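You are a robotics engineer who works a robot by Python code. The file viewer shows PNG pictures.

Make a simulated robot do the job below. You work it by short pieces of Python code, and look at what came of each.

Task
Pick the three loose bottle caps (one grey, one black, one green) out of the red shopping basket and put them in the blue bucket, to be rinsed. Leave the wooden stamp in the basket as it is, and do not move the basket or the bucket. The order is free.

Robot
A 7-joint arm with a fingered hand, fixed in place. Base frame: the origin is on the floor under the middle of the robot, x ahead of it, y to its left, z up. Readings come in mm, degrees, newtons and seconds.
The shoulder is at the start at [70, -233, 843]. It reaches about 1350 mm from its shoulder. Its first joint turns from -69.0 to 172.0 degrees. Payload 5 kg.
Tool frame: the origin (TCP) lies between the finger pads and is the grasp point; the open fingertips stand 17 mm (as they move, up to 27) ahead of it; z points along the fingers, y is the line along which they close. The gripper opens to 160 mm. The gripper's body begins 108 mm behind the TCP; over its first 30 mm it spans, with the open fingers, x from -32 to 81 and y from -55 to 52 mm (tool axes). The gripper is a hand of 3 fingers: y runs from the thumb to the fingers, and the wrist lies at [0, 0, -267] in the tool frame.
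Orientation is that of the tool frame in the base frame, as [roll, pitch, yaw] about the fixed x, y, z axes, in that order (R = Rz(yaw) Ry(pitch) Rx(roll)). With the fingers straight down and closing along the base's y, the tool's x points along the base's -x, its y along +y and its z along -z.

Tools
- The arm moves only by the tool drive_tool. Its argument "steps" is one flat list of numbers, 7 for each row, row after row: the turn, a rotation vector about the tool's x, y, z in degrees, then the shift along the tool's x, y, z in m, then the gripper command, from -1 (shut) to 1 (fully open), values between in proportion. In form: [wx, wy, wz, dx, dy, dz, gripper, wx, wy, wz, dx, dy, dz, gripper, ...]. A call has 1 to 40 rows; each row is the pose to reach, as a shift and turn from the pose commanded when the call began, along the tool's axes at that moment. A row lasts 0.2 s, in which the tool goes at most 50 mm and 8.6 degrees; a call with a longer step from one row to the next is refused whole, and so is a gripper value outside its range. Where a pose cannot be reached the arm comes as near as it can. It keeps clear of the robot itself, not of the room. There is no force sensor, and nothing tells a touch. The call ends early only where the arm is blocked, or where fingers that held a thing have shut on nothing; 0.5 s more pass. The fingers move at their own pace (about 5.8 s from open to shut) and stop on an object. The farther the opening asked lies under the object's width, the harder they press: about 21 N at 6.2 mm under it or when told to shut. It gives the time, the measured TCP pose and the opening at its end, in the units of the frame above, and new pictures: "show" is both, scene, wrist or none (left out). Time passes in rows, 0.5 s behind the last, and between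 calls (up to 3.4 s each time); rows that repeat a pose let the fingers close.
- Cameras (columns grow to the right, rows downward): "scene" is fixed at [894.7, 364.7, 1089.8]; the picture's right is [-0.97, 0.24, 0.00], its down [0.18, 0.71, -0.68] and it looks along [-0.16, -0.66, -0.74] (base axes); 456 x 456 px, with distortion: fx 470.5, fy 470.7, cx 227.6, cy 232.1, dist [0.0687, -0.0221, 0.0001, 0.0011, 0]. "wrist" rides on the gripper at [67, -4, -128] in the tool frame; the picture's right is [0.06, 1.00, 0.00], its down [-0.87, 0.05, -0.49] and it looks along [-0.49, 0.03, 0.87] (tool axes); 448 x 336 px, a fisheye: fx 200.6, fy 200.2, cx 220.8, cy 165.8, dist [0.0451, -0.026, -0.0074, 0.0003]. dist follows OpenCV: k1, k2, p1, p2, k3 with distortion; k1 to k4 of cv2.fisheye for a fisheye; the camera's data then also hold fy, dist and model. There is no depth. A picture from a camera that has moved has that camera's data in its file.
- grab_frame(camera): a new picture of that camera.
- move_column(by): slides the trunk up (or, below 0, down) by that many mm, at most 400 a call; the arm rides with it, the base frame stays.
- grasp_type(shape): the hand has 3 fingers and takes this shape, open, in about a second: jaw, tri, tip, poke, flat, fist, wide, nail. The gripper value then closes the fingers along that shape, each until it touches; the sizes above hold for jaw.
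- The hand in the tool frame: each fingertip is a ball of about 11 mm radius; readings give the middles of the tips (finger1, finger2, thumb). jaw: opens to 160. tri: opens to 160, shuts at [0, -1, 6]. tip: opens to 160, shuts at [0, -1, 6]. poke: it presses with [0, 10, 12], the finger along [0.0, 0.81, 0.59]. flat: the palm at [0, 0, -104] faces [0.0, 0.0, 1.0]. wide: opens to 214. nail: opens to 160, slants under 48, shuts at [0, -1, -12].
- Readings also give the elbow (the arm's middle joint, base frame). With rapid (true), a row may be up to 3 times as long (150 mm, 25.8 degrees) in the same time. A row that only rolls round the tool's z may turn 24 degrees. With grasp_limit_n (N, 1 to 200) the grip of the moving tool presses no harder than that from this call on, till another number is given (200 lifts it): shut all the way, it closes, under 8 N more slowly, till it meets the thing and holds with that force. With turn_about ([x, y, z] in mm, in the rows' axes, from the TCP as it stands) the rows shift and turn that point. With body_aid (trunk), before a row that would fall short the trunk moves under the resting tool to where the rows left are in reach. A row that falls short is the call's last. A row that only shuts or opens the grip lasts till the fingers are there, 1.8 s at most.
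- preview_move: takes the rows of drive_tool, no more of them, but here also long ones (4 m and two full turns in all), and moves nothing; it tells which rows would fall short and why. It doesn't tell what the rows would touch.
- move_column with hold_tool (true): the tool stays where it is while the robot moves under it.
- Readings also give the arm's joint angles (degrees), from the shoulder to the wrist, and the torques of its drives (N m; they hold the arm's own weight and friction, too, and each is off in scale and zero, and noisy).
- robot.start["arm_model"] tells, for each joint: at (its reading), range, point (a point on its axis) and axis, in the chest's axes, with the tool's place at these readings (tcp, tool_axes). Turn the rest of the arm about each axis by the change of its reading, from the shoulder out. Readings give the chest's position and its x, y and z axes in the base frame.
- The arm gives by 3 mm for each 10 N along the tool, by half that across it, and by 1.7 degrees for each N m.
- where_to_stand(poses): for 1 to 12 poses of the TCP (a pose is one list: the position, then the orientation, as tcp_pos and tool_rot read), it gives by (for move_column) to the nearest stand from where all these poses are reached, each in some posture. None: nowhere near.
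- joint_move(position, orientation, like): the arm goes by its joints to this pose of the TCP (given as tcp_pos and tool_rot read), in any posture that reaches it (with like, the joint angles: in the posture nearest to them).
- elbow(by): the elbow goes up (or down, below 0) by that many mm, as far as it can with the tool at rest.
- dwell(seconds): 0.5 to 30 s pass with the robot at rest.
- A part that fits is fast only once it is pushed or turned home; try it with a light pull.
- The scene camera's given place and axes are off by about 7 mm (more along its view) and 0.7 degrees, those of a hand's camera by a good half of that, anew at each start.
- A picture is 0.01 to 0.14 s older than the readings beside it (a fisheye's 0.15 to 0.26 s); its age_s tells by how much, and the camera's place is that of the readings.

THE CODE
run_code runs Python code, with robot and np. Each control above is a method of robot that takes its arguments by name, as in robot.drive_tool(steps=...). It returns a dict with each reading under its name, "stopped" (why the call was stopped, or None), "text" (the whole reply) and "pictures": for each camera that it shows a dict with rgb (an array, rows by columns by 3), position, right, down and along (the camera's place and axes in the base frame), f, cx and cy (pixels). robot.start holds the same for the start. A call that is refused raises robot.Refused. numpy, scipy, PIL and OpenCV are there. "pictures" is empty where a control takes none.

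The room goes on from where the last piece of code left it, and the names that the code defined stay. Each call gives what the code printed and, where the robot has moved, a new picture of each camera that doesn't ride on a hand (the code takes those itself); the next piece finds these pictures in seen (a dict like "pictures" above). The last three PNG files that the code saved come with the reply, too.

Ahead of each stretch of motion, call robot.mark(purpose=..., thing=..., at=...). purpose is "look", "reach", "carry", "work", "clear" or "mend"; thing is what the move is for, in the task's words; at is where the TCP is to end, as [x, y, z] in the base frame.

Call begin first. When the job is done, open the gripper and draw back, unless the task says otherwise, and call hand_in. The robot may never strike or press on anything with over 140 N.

Request:
begin()

```text
The code runs in /workdir/runs/start0.
time: 0.0
tcp_pos: [665.5, 195.1, 569.8]
tool_rot: [-180.0, -0.1, -180.0]
gripper_width: 159.9
shape: jaw
fingertips: [[14.9, 90.2, 6.7], [-15.1, 89.9, 6.9], [0.4, -91.2, 4.8]]
joint angles: [104.7, 3.3, -97.3, 96.9, -81.9, 13.6, 93.7]
joint torques: [48.39, 0.81, 19.92, -8.59, 0.21, -0.18, -0.31]
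elbow: [614.5, -227.7, 979.7]
trunk travel left (down, up): [-233.0, 707.0]
chest position: [4.4, -0.1, 842.0]
chest axes: [[1.0, 0.0, -0.0048], [0.0, 1.0, 0.0012], [0.0048, -0.0012, 1.0]]
at 0 s; pictures: scene
```

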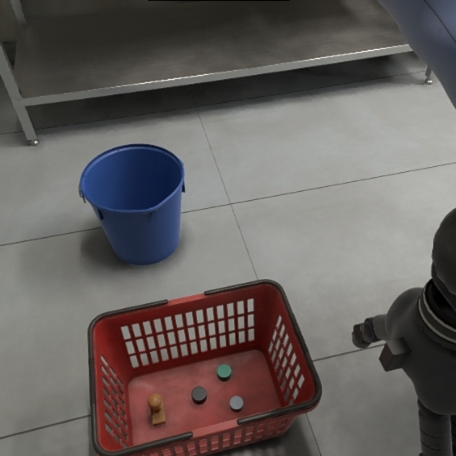

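```python
import cv2, PIL.Image as I
print({k:v for k,v in robot.start.items() if k not in('pictures',)})
s=robot.grab_frame(camera='scene'); w=robot.grab_frame(camera='wrist')
for r in (s,w):
    for k,p in r['pictures'].items(): print(k,{a:b for a,b in p.items() if a!='rgb'})
S=s['pictures']['scene'];W=w['pictures']['wrist']
I.fromarray(S['rgb']).resize((1368,1368),I.LANCZOS).save('s.png')
I.fromarray(W['rgb']).resize((1344,1008),I.LANCZOS).save('w.png')
```

```text
{'stopped': None, 'text': 'time: 0.0\ntcp_pos: [665.5, 195.1, 569.8]\ntool_rot: [-180.0, -0.1, -180.0]\ngripper_width: 159.9\nshape: jaw\nfingertips: [[14.9, 90.2, 6.7], [-15.1, 89.9, 6.9], [0.4, -91.2, 4.8]]\njoint angles: [104.7, 3.3, -97.3, 96.9, -81.9, 13.6, 93.7]\njoint torques: [48.39, 0.81, 19.92, -8.59, 0.21, -0.18, -0.31]\nelbow: [614.5, -227.7, 979.7]\ntrunk travel left (down, up): [-233.0, 707.0]\nchest position: [4.4, -0.1, 842.0]\nchest axes: [[1.0, 0.0, -0.0048], [0.0, 1.0, 0.0012], [0.0048, -0.0012, 1.0]]', 'time': 0.0, 'tcp_pos': [665.5, 195.1, 569.8], 'tool_rot': [-180.0, -0.1, -180.0], 'gripper_width': 159.9, 'shape': 'jaw', 'fingertips': [[14.9, 90.2, 6.7], [-15.1, 89.9, 6.9], [0.4, -91.2, 4.8]], 'joint angles': [104.7, 3.3, -97.3, 96.9, -81.9, 13.6, 93.7], 'joint torques': [48.39, 0.81, 19.92, -8.59, 0.21, -0.18, -0.31], 'elbow': [614.5, -227.7, 979.7], 'trunk travel left (down, up)': [-233.0, 707.0], 'chest position': [4.4, -0.1, 842.0], 'chest axes': [[1.0, 0.0, -0.0048], [0.0, 1.0, 0.0012], [0.0048, -0.0012, 1.0]], 'arm_model': {'at': [104.7, 3.3, -97.27, 96.92, -81.89, 13.59, 93.67], 'range': [[-66.0, 170.0], [-23.0, 147.0], [-147.0, 147.0], [2.0, 144.0], [-84.0, 84.0], [-115.0, 115.0], [-172.0, 172.0]], 'point': [[65.9, -144.3, 1.0], [65.9, -232.2, 1.1], [228.4, -241.9, 44.6], [610.8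, -227.1, 142.0], [635.1, 195.1, 92.2], [657.9, 196.4, 0.8], [658.4, 196.3, -54.2]], 'axis': [[0.0, -1.0, 0.0012], [0.2585, -0.0011, -0.966], [0.9644, -0.0573, 0.2581], [-0.2493, 0.1275, 0.96], [0.968, 0.0624, 0.2431], [-0.0638, 0.998, -0.0022], [0.0085, -0.0016, -1.0]], 'slides': [False, False, False, False, False, False, False], 'tcp': [660.2, 196.0, -265.9], 'tool_axes': [[-1.0, 0.0001, -0.0085], [0.0001, 1.0, -0.0016], [0.0085, -0.0016, -1.0]]}}
scene {'position': array([ 894.7,  364.7, 1089.8]), 'right': array([-0.9708,  0.2398,  0.    ]), 'down': array([ 0.1763,  0.7138, -0.6778]), 'along': array([-0.1626, -0.658 , -0.7352]), 'f': 470.5, 'cx': 227.6, 'cy': 232.1, 'fy': 470.7, 'dist': array([ 0.0687, -0.0221,  0.0001,  0.0011,  0.    ]), 'model': 'radial', 'age_s': 0.033}
wrist {'position': array([597.3, 190.2, 698.7]), 'right': array([-0.0626,  0.9981,  0.0015]), 'down': array([0.8695, 0.0538, 0.491 ]), 'along': array([ 0.49  ,  0.032 , -0.8711]), 'f': 200.6, 'cx': 220.8, 'cy': 165.8, 'fy': 200.2, 'dist': array([ 0.0451, -0.026 , -0.0074,  0.0003]), 'model': 'fisheye', 'age_s': 0.173}
at 0 s; pictures: s.png, w.png
```

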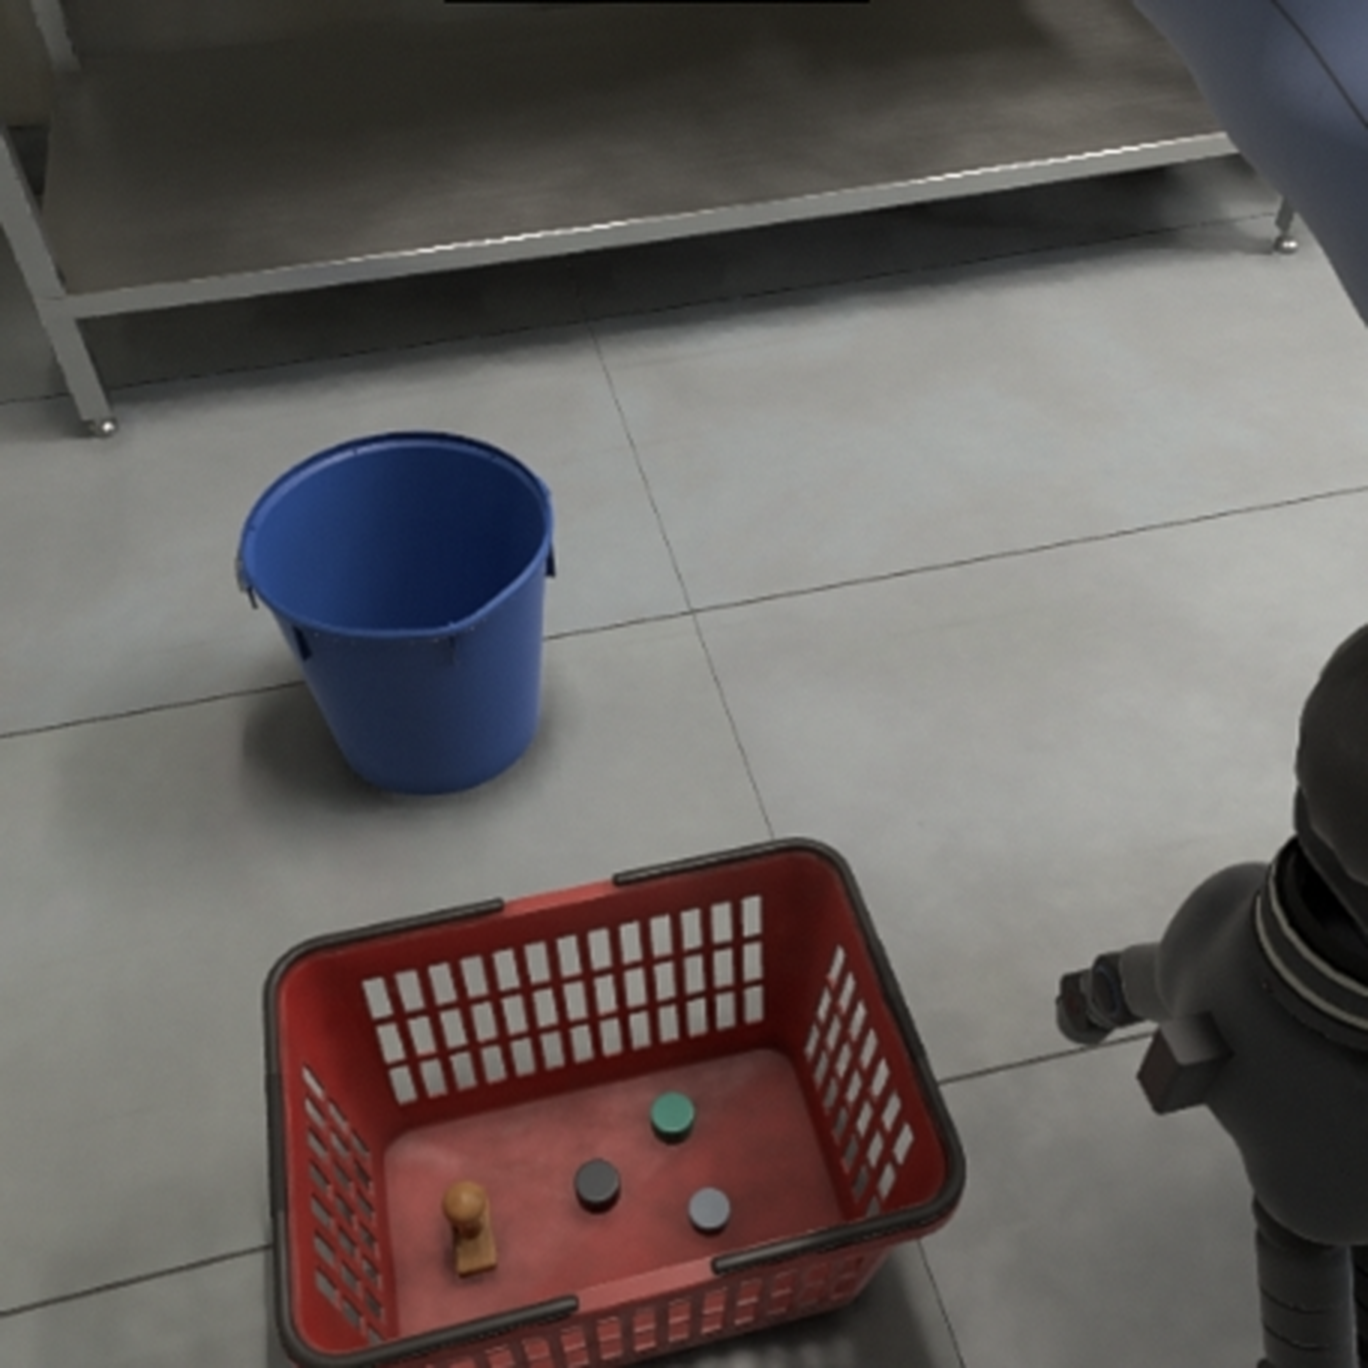

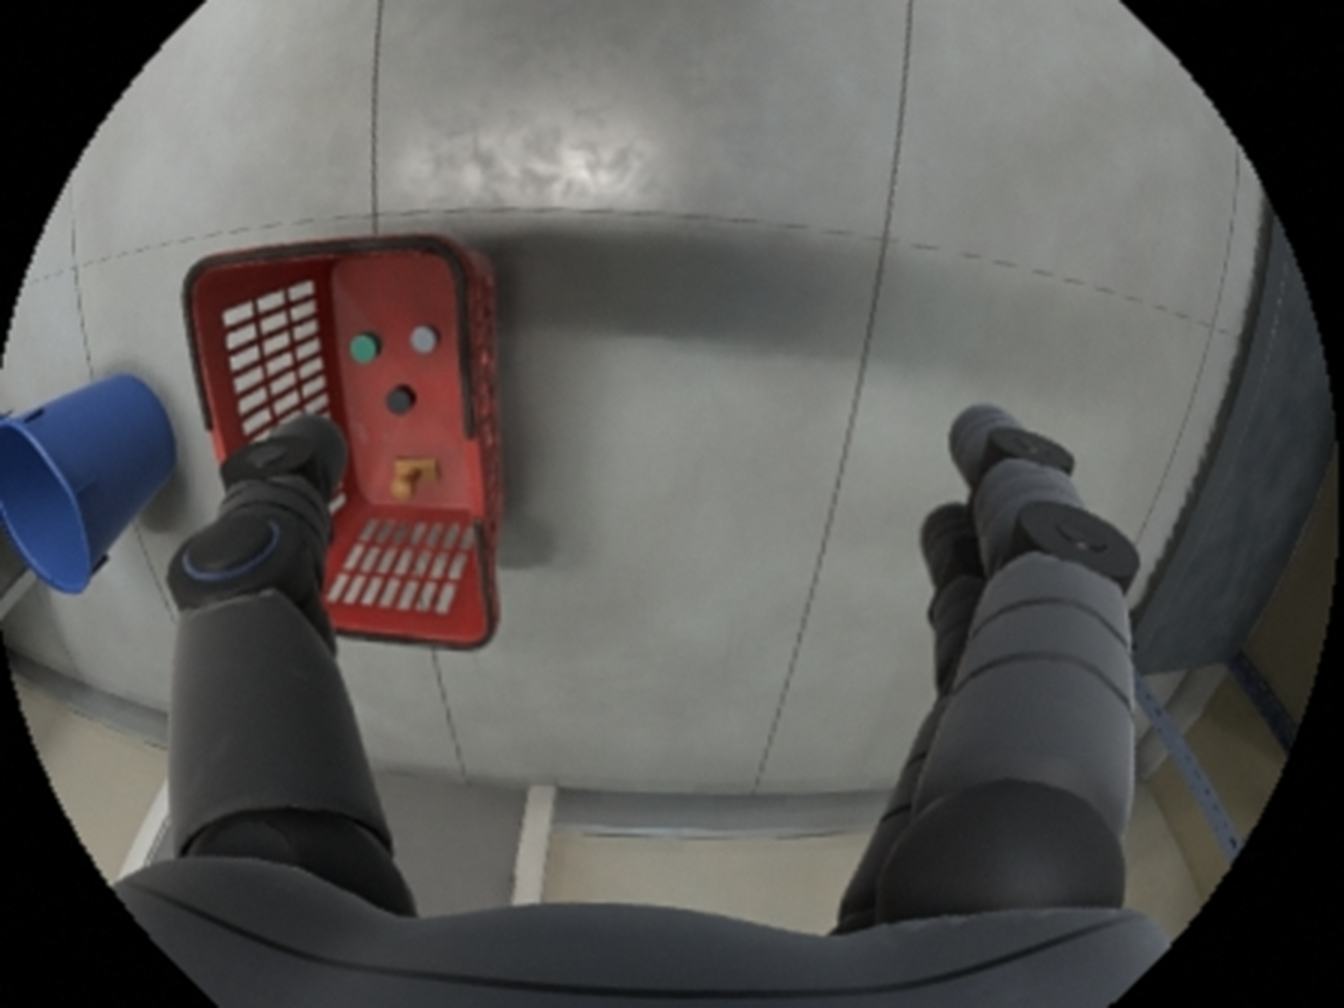

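```python
from scipy.spatial.transform import Rotation as Rot
def ray(P,u,v):
    K=np.array([[P['f'],0,P['cx']],[0,P['fy'],P['cy']],[0,0,1.]])
    pt=np.array([[[u,v]]],float)
    if P['model']=='fisheye': x,y=cv2.fisheye.undistortPoints(pt,K,np.array(P['dist'],float))[0,0]
    else: x,y=cv2.undistortPoints(pt,K,np.array(P['dist'],float))[0,0]
    d=x*P['right']+y*P['down']+P['along']
    return np.array(P['position'],float),d/np.linalg.norm(d)
def proj(P,X):
    X=np.atleast_2d(np.array(X,float))-P['position']
    C=np.c_[X@P['right'],X@P['down'],X@P['along']]
    K=np.array([[P['f'],0,P['cx']],[0,P['fy'],P['cy']],[0,0,1.]])
    if P['model']=='fisheye': o,_=cv2.fisheye.projectPoints(C[None],np.zeros(3),np.zeros(3),K,np.array(P['dist'],float))
    else: o,_=cv2.projectPoints(C,np.zeros(3),np.zeros(3),K,np.array(P['dist'],float))
    return o.reshape(-1,2)
def onz(P,u,v,z):
    o,d=ray(P,u,v);return o+d*(z-o[2])/d[2]
def tri(rs):
    A=sum(np.eye(3)-np.outer(d,d) for o,d in rs);b=sum((np.eye(3)-np.outer(d,d))@o for o,d in rs)
    X=np.linalg.solve(A,b);return X.round(1),[round(np.linalg.norm(np.cross(X-o,d)),1) for o,d in rs]
q=lambda u,v:((u+.5)/3-.5,(v+.5)/3-.5)
np.set_printoptions(suppress=True,precision=2)
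for n,a,b in [('green',(673,1112),(363,349)),('black',(597,1181),(399,401)),('grey',(709,1208),(423,339)),('stampknob',(465,1203),(402,489)),
 ('h1',(503,904),(208,428)),('h3',(577,1304),(478,526)),('h4',(714,1267),(471,437)),('h2',(614,881),(208,428))]:
    print(n,tri([ray(S,*q(*a)),ray(W,*q(*b))]),onz(S,*q(*a),20),onz(W,*q(*b),20))
def crop(P,box,sc,fn):
    im=I.fromarray(P['rgb']).crop(box);im.resize((im.width*sc,im.height*sc),I.BICUBIC).save(fn)
crop(S,(80,270,330,456),6,'s.png');crop(W,(0,70,180,220),8,'w.png');crop(S,(70,135,200,275),8,'s2.png')
```

```text
green (array([ 779.1, -141.6,   57.9]), [np.float64(6.4), np.float64(6.4)]) [ 775.87 -152.85   20.  ] [ 790.02 -168.76   20.  ]
black (array([ 847.5, -106.7,   47.2]), [np.float64(6.4), np.float64(6.4)]) [ 846.71 -111.79   20.  ] [ 858.71 -126.39   20.  ]
grey (array([770.2, -67.4,  46.2]), [np.float64(7.1), np.float64(7.1)]) [767.37 -70.38  20.  ] [777.86 -85.75  20.  ]
stampknob (array([944.8, -96.8,  90. ]), [np.float64(8.2), np.float64(8.2)]) [ 948.61 -119.58   20.  ] [ 986.34 -139.98   20.  ]
h1 (array([ 870.1, -354.4,   99.5]), [np.float64(22.7), np.float64(22.7)]) [ 878.35 -384.78   20.  ] [ 901.83 -458.65   20.  ]
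h3 (array([882.8,  51.7, 255.6]), [np.float64(8.3), np.float64(8.3)]) [879.05 -25.3   20.  ] [1038.09  -35.33   20.  ]
h4 (array([800.5,  49. , 247.2]), [np.float64(6.9), np.float64(6.9)]) [774.93 -26.72  20.  ] [905.07 -32.97  20.  ]
h2 (array([ 798.8, -230.3,  250.8]), [np.float64(6.0), np.float64(6.0)]) [ 775.51 -385.23   20.  ] [ 901.83 -458.65   20.  ]
at 0 s; pictures: s.png, w.png, s2.png
```

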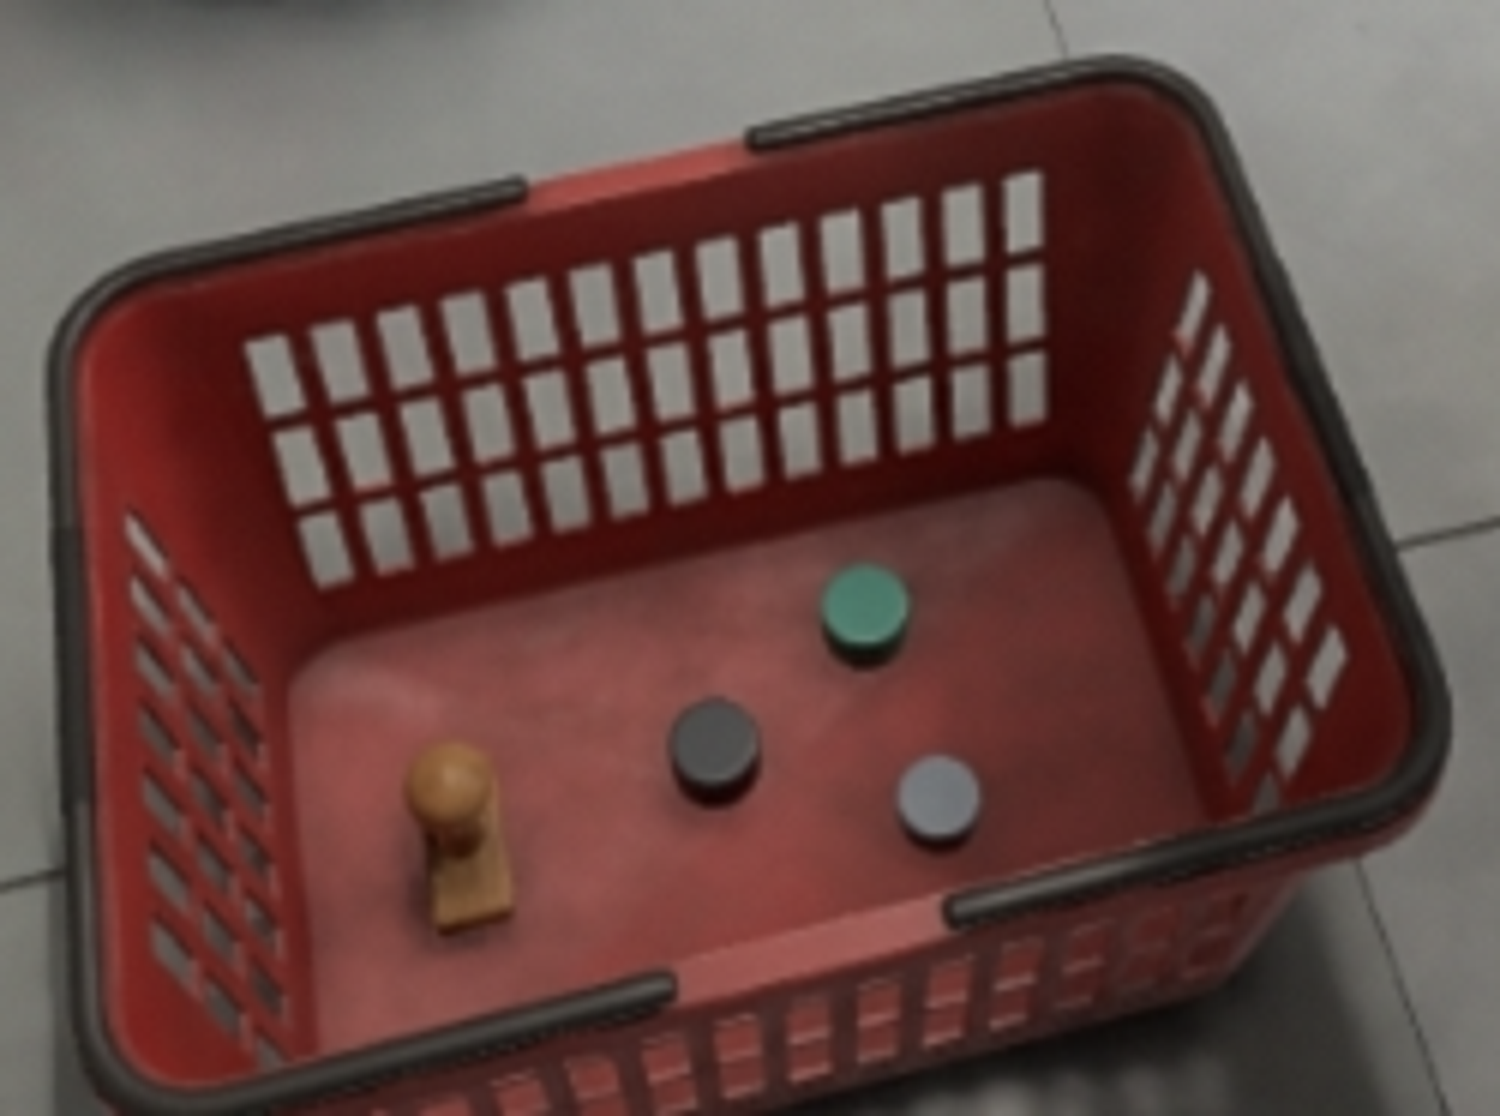

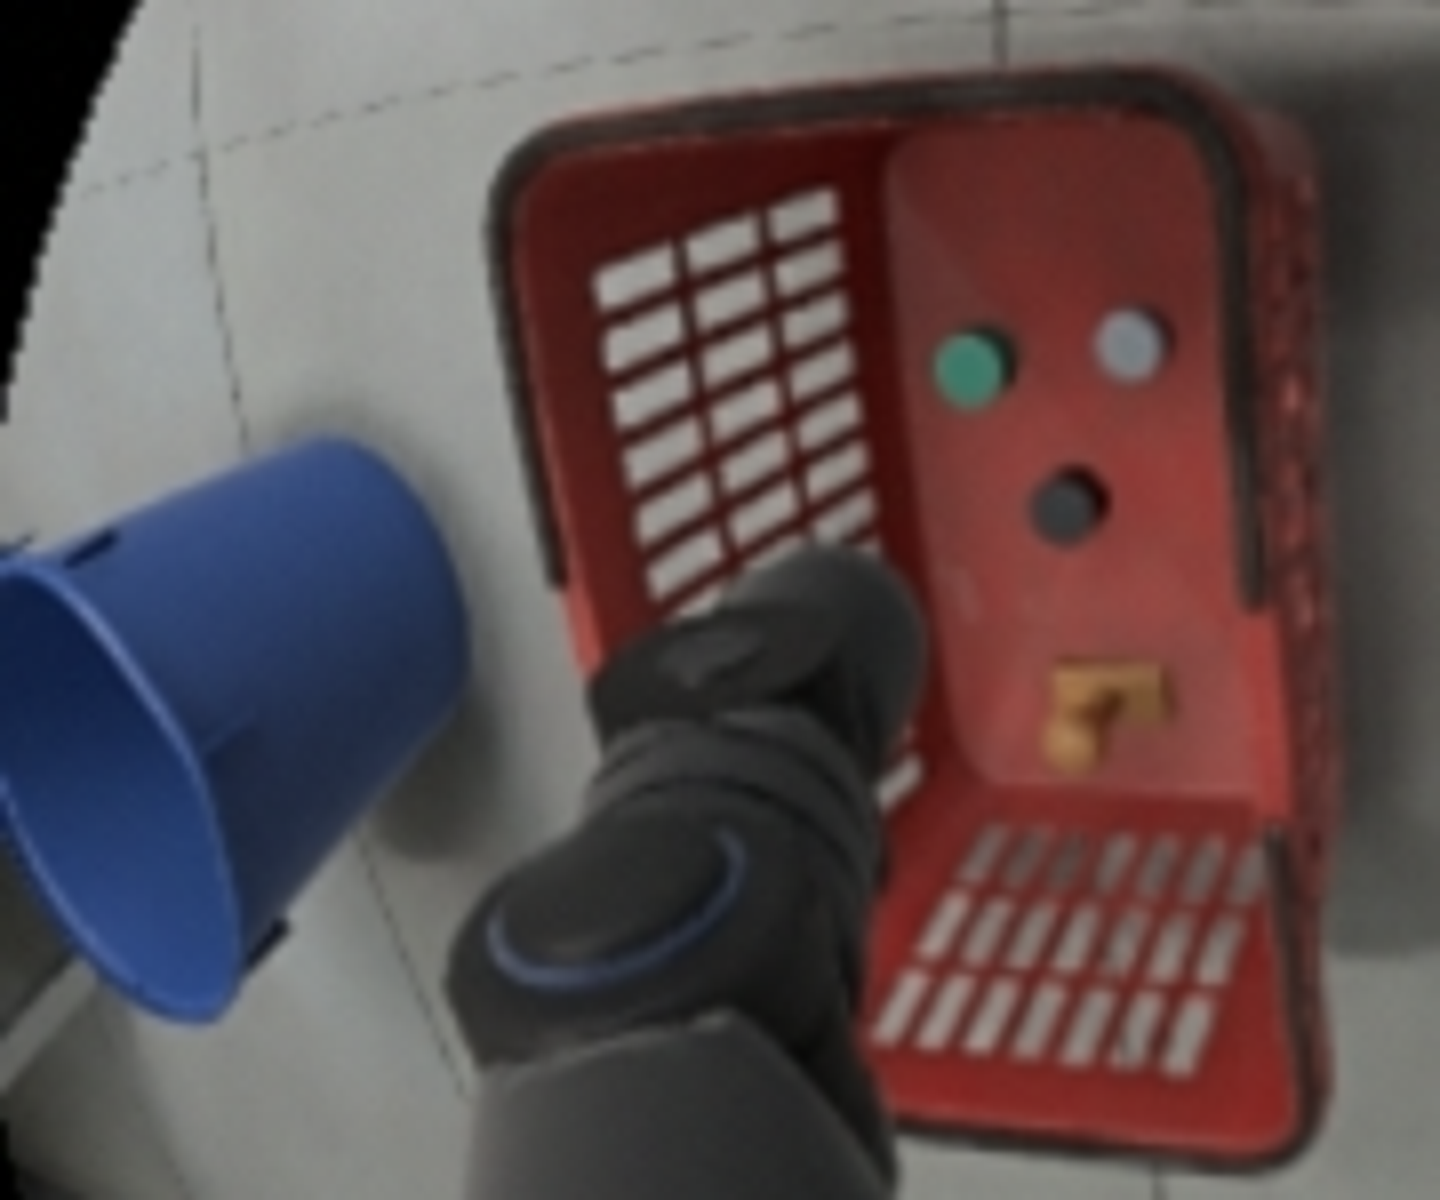

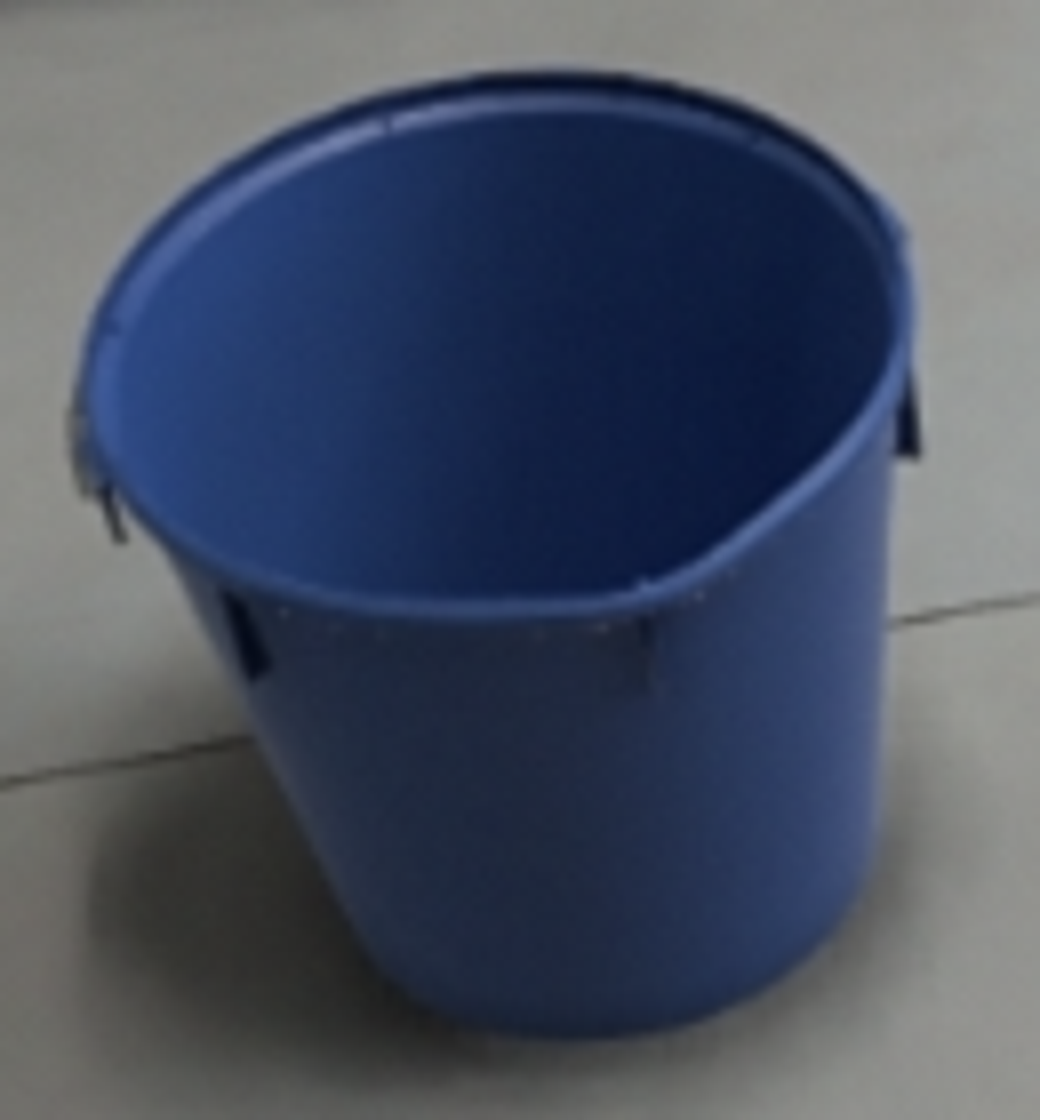

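```python
from scipy.optimize import least_squares
cs=lambda u,v:(80+(u+.5)/6-.5,270+(v+.5)/6-.5)
cb=lambda u,v:(70+(u+.5)/8-.5,135+(v+.5)/8-.5)
cw=lambda u,v:((u+.5)/8-.5,70+(v+.5)/8-.5)
print('rim inner')
for p in [(90,350),(180,285),(630,195),(1100,90),(1190,130),(1290,400),(1410,720),(1360,785),(800,935),(200,1075),(110,1020),(90,650)]: print(onz(S,*cs(*p),235))
print('floor')
for p in [(290,690),(340,640),(1040,478),(1100,500),(1205,820),(315,1040)]: print(onz(S,*cs(*p),5))
for p in [(888,170),(920,130),(1150,120),(980,785),(1250,800),(945,690)]: print('w',onz(W,*cw(*p),5))
def circ(pts):
    pts=np.array(pts)[:,:2];r=least_squares(lambda c:np.linalg.norm(pts-c[:2],axis=1)-c[2],[*pts.mean(0),100]);return r.x,np.abs(r.fun).max()
print('bottom',circ([onz(S,*cb(*p),0) for p in [(385,975),(470,1025),(580,1042),(700,1022),(800,965),(865,885)]]))
print('bottom w',circ([onz(W,*cw(*p),0) for p in [(325,436),(380,460),(430,520),(465,600),(467,670)]]))
for z in (220,240,260,280,300):
    print(z,circ([onz(S,*cb(*p),z) for p in [(105,400),(140,290),(250,180),(390,120),(560,100),(760,145),(880,240),(900,340),(850,440),(150,510),(240,575)]]), circ([onz(W,*cw(*p),z) for p in [(20,568),(90,610),(150,690),(90,960),(20,830)]]))
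print(tri([ray(S,*cb(648,592)),ray(W,*cw(195,765))]))
for yaw in (180,90,-90,135,-135):
    print(yaw,robot.where_to_stand(poses=[[778,-155,15,180,0,yaw],[850,-115,15,180,0,yaw],[770,-75,15,180,0,yaw],[780,-100,350,180,0,yaw],[870,-600,350,180,0,yaw],[870,-600,60,180,0,yaw]])['text'])
```

```text
rim inner
[1037.41 -204.83  235.  ]
[1005.69 -223.58  235.  ]
[ 845.8  -222.33  235.  ]
[ 667.24 -226.37  235.  ]
[ 640.34 -201.11  235.  ]
[642.21 -86.55 235.  ]
[643.75  28.34 235.  ]
[666.19  44.06 235.  ]
[843.25  47.14 235.  ]
[1018.07   42.97  235.  ]
[1042.14   21.33  235.  ]
[1042.64  -94.3   235.  ]
floor
[1006.22 -180.99    5.  ]
[ 984.67 -197.13    5.  ]
[ 689.48 -197.82    5.  ]
[ 667.77 -182.06    5.  ]
[667.74 -43.29   5.  ]
[1009.77  -45.31    5.  ]
w [ 695.12 -210.06    5.  ]
w [ 677.29 -191.08    5.  ]
w [678.04 -75.31   5.  ]
w [1023.04 -207.46    5.  ]
w [1022.    -51.67    5.  ]
w [ 966.19 -217.74    5.  ]
bottom (array([ 906.79, -645.16,  104.3 ]), np.float64(0.3923082456636422))
bottom w (array([ 918.97, -665.71,  103.95]), np.float64(1.7131368716358395))
220 (array([ 910.42, -681.63,  137.05]), np.float64(2.3742320973810536)) (array([ 955.25, -725.17,  148.62]), np.float64(8.509864873198836))
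240 (array([ 910.06, -657.57,  133.9 ]), np.float64(2.319639496318729)) (array([ 940.3 , -686.93,  142.41]), np.float64(8.154324240852134))
260 (array([ 909.7 , -633.51,  130.74]), np.float64(2.2650468995341555)) (array([ 925.34, -648.69,  136.2 ]), np.float64(7.798783623223983))
280 (array([ 909.34, -609.45,  127.59]), np.float64(2.210454300650042)) (array([ 910.39, -610.44,  129.99]), np.float64(7.443243001011297))
300 (array([ 908.98, -585.4 ,  124.44]), np.float64(2.155861703387174)) (array([ 895.43, -572.2 ,  123.78]), np.float64(7.087702365999746))
(array([ 878. , -493.1,  273.4]), [np.float64(3.8), np.float64(3.8)])
180 by: -200.0
90 by: -200.0
-90 by: -200.0
135 by: -200.0
-135 by: -200.0
at 0 s; pictures: scene
```

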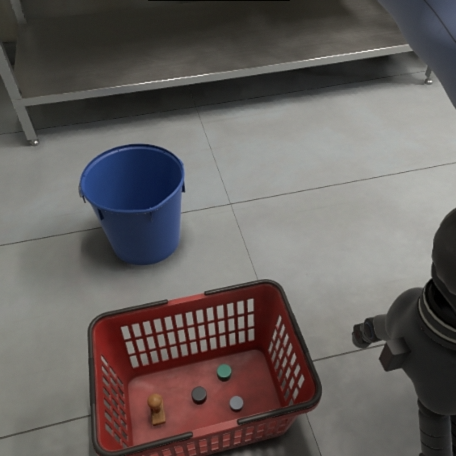

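```python
for p in ([911,-652,40,180,0,135],[925,-665,40,180,0,135],[911,-672,35,180,0,90],[895,-645,35,180,0,90],[895,-645,35,180,0,135],[895,-645,35,180,0,180],[850,-115,20,180,0,135]):
    print(p,robot.where_to_stand(poses=[p])['text'])
def Rm(rpy): return Rot.from_euler('xyz',rpy,degrees=True)
def row(p0,R0,p,R,g):
    return [*(R0.inv()*R).as_rotvec(degrees=True),*(R0.inv().apply(np.array(p,float)-p0)/1000),g]
p0=np.array(robot.start['tcp_pos']);R0=Rm(robot.start['tool_rot'])
st=[]
for p,y in (([850,-115,530],135),([850,-115,230],135),([850,-115,530],135),([915,-655,530],135),([915,-655,250],135)):
    st+=row(p0,R0,p,Rm([180,0,y]),0)
print(robot.preview_move(steps=[float(x) for x in st])['text'])
```

```text
[911, -652, 40, 180, 0, 135] by: -200.0
[925, -665, 40, 180, 0, 135] by: -200.0
[911, -672, 35, 180, 0, 90] by: -200.0
[895, -645, 35, 180, 0, 90] by: -200.0
[895, -645, 35, 180, 0, 135] by: -200.0
[895, -645, 35, 180, 0, 180] by: -200.0
[850, -115, 20, 180, 0, 135] by: -200.0
every row is in reach
fingertips at the last pose, as now bent (base frame): [[968.0, -581.0, 245.0], [989.0, -602.0, 245.0], [850.0, -720.0, 247.0]]
at 0 s; pictures: scene
```

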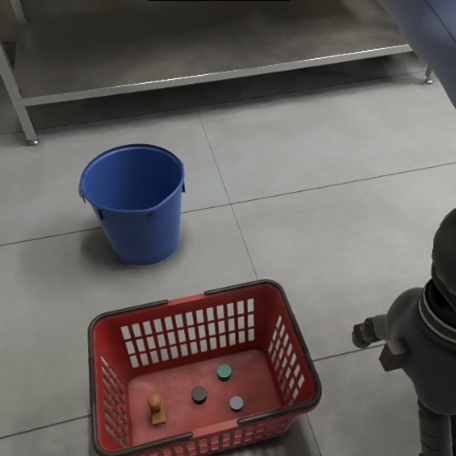

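```python
from scipy.spatial.transform import Slerp
from scipy.ndimage import gaussian_filter1d
G=lambda w: w/80-1
cur=dict(p=p0.copy(),R=R0)
def show(r):
    print({k:r[k] for k in ('stopped','time','tcp_pos','tool_rot','gripper_width','fingertips','joint angles','joint torques','elbow','chest position') if k in r})
def plan(wps,step=40,rnd=30,acc=12):
    # wps: list of (pos, yaw or Rot); rounded polyline with eased speed
    P=np.array([cur['p']]+[w[0] for w in wps],float)
    Rs=Rot.concatenate([cur['R']]+[w[1] if isinstance(w[1],Rot) else Rm([180,0,w[1]]) for w in wps])
    seg=np.maximum(np.linalg.norm(np.diff(P,axis=0),axis=1),np.degrees((Rs[:-1].inv()*Rs[1:]).magnitude())*step/7.5)+1e-3
    s=np.r_[0,np.cumsum(seg)];L=s[-1];n=max(int(L),10);u=np.linspace(0,L,n)
    D=np.c_[[np.interp(u,s,P[:,i]) for i in range(3)]].T
    if len(wps)>1 and rnd>0:
        E=np.r_[2*D[0]-D[:0:-1],D,2*D[-1]-D[-2::-1]];D=gaussian_filter1d(E,rnd,axis=0)[n-1:2*n-1]
    for N in range(1,80):
        v=np.array([min(step,acc*(i+.7),acc*(N-i-.5)) for i in range(N)])
        if v.sum()>=L:break
    t=np.minimum(np.cumsum(v)/v.sum()*L,L)
    sl=Slerp(s,Rs)
    return [(np.array([np.interp(x,u,D[:,i]) for i in range(3)]),sl(x)) for x in t]
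def steps(path,g):
    gs=g if hasattr(g,'__len__') else [g]*len(path)
    return [float(x) for (p,R),gg in zip(path,gs) for x in row(cur['p'],cur['R'],p,R,gg)]
def go(path,g,**kw):
    r=robot.drive_tool(steps=steps(path,g),**kw);show(r)
    if r['stopped'] or np.linalg.norm(np.array(r['tcp_pos'])-path[-1][0])>6:
        print(r['text']);cur.update(p=np.array(r['tcp_pos']),R=Rm(r['tool_rot']))
    else: cur.update(p=path[-1][0].copy(),R=path[-1][1])
    return r
def look():
    w=robot.grab_frame(camera='wrist');P=w['pictures']['wrist']
    I.fromarray(P['rgb']).resize((1344,1008),I.LANCZOS).save('w.png');return P
robot.mark(purpose='reach',thing='black bottle cap',at=[852,-118,28])
r=robot.move_column(by=-200);show(r)
cur.update(p=np.array(r['tcp_pos']),R=Rm(r['tool_rot']))
r=go(plan([([845,-105,345],138),([852,-118,220],135)],step=36),G(60))
W1=look();r1=r
```

```text
{'stopped': None, 'time': 3.0, 'tcp_pos': [665.4, 194.9, 371.4], 'tool_rot': [179.9, -0.1, -180.0], 'gripper_width': 159.9, 'fingertips': [[14.9, 90.2, 6.7], [-15.0, 89.3, 6.3], [0.4, -91.2, 4.8]], 'joint angles': [104.6, 3.4, -97.2, 96.8, -82.0, 13.6, 93.5], 'joint torques': [48.03, 0.4, 19.9, -8.5, 0.25, -0.26, -0.33], 'elbow': [616.7, -230.4, 784.0], 'chest position': [2.8, -0.4, 644.4]}
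{'stopped': None, 'time': 7.6, 'tcp_pos': [851.6, -118.3, 221.1], 'tool_rot': [179.9, 0.0, 135.0], 'gripper_width': 60.0, 'fingertips': [[15.1, 40.2, 5.8], [-15.4, 40.1, 6.6], [0.4, -40.9, 5.4]], 'joint angles': [102.7, 23.1, -119.2, 87.1, -66.5, 12.5, 108.6], 'joint torques': [53.68, -5.4, 18.27, -9.14, 0.14, -0.13, -0.33], 'elbow': [592.0, -424.6, 741.6], 'chest position': [3.8, -1.5, 643.3]}
at 8 s; pictures: scene, w.png
```

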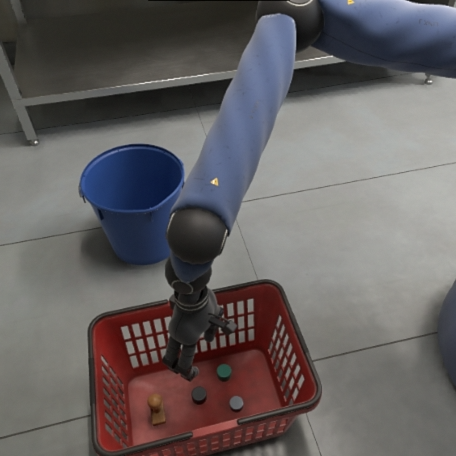

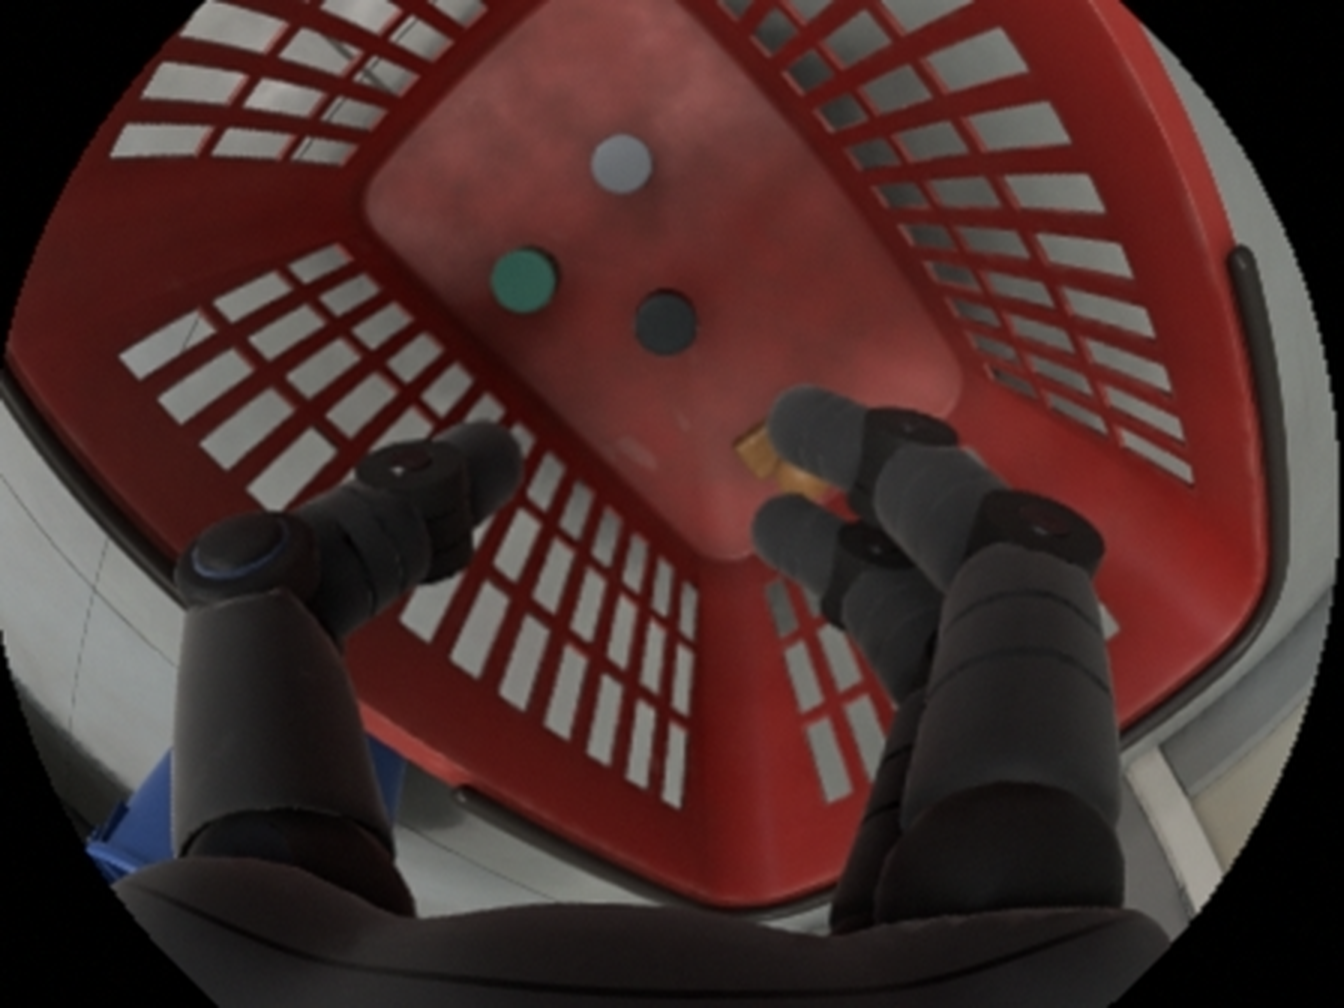

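```python
def toolcam(P,r):
    R=Rm(r['tool_rot']);T=dict(P);T['position']=R.inv().apply(P['position']-np.array(r['tcp_pos']))
    for k in('right','down','along'):T[k]=R.inv().apply(P[k])
    return T
T=toolcam(W1,r1);print({k:T[k] for k in('position','right','down','along')})
def onx(P,u,v,x):
    o,d=ray(P,u,v);return o+d*(x-o[0])/d[0]
for p,x in (((245,553),13),((176,580),12),((408,465),11),((1040,520),27),((1104,550),27),((1120,850),20)): print(p,onx(T,*q(*p),x))
im=cv2.resize(W1['rgb'],None,fx=3,fy=3,interpolation=cv2.INTER_CUBIC);im=(255*(im/255.)**.6).astype(np.uint8)
def ball(P,c,rad):
    d=c-P['position'];D=np.linalg.norm(d);d/=D;a=np.cross(d,[1,0,0]);a/=np.linalg.norm(a);b=np.cross(d,a)
    return proj(P,[c+rad*(np.cos(t)*a+np.sin(t)*b) for t in np.linspace(0,6.283,40)])
def draw(im,pts,sc=3,col=(255,255,0)):
    for p in pts: cv2.circle(im,(int(round((p[0]+.5)*sc-.5)),int(round((p[1]+.5)*sc-.5))),1,col,-1)
for c in r1['fingertips']: draw(im,ball(T,np.array(c),11))
I.fromarray(im).save('w.png')
im=cv2.resize(W['rgb'],None,fx=3,fy=3,interpolation=cv2.INTER_CUBIC);im=(255*(im/255.)**.6).astype(np.uint8)
for c in robot.start['fingertips']: draw(im,ball(T,np.array(c),11))
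I.fromarray(im).save('w0.png')
for n,a,b,c in [('green',(673,1112),(363,349),(523,281)),('black',(597,1181),(399,401),(665,324)),('grey',(709,1208),(423,339),(621,164))]:
    print(n,tri([ray(W,*q(*b)),ray(W1,*q(*c))]),tri([ray(S,*q(*a)),ray(W1,*q(*c))]),onz(W1,*q(*c),20))
crop(seen['scene'],(130,190,290,430),5,'s.png')
```

```text
{'position': array([  67.03,   -4.3 , -127.31]), 'right': array([0.06, 1.  , 0.  ]), 'down': array([-0.87,  0.06, -0.49]), 'along': array([-0.49,  0.03,  0.87])}
(245, 553) [ 13.   -70.53 -58.17]
(176, 580) [ 12.   -81.15 -66.47]
(408, 465) [ 11.   -54.46 -20.17]
(1040, 520) [ 27.    57.33 -56.64]
(1104, 550) [ 27.    65.49 -64.81]
(1120, 850) [  20.     43.35 -108.78]
green (array([ 787.6, -162.2,   30.6]), [np.float64(1.1), np.float64(1.1)]) (array([ 779.5, -170.1,  -10.3]), [np.float64(7.5), np.float64(7.5)]) [ 787.81 -164.26   20.  ]
black (array([ 856.6, -122.6,   27.2]), [np.float64(0.8), np.float64(0.8)]) (array([ 852.7, -119. ,   15.9]), [np.float64(7.9), np.float64(7.9)]) [ 858.47 -123.29   20.  ]
grey (array([777.4, -83.2,  24.5]), [np.float64(1.0), np.float64(1.0)]) (array([769.9, -82.6,  -8.6]), [np.float64(6.0), np.float64(6.0)]) [777.89 -82.61  20.  ]
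at 8 s; pictures: w.png, w0.png, s.png
```

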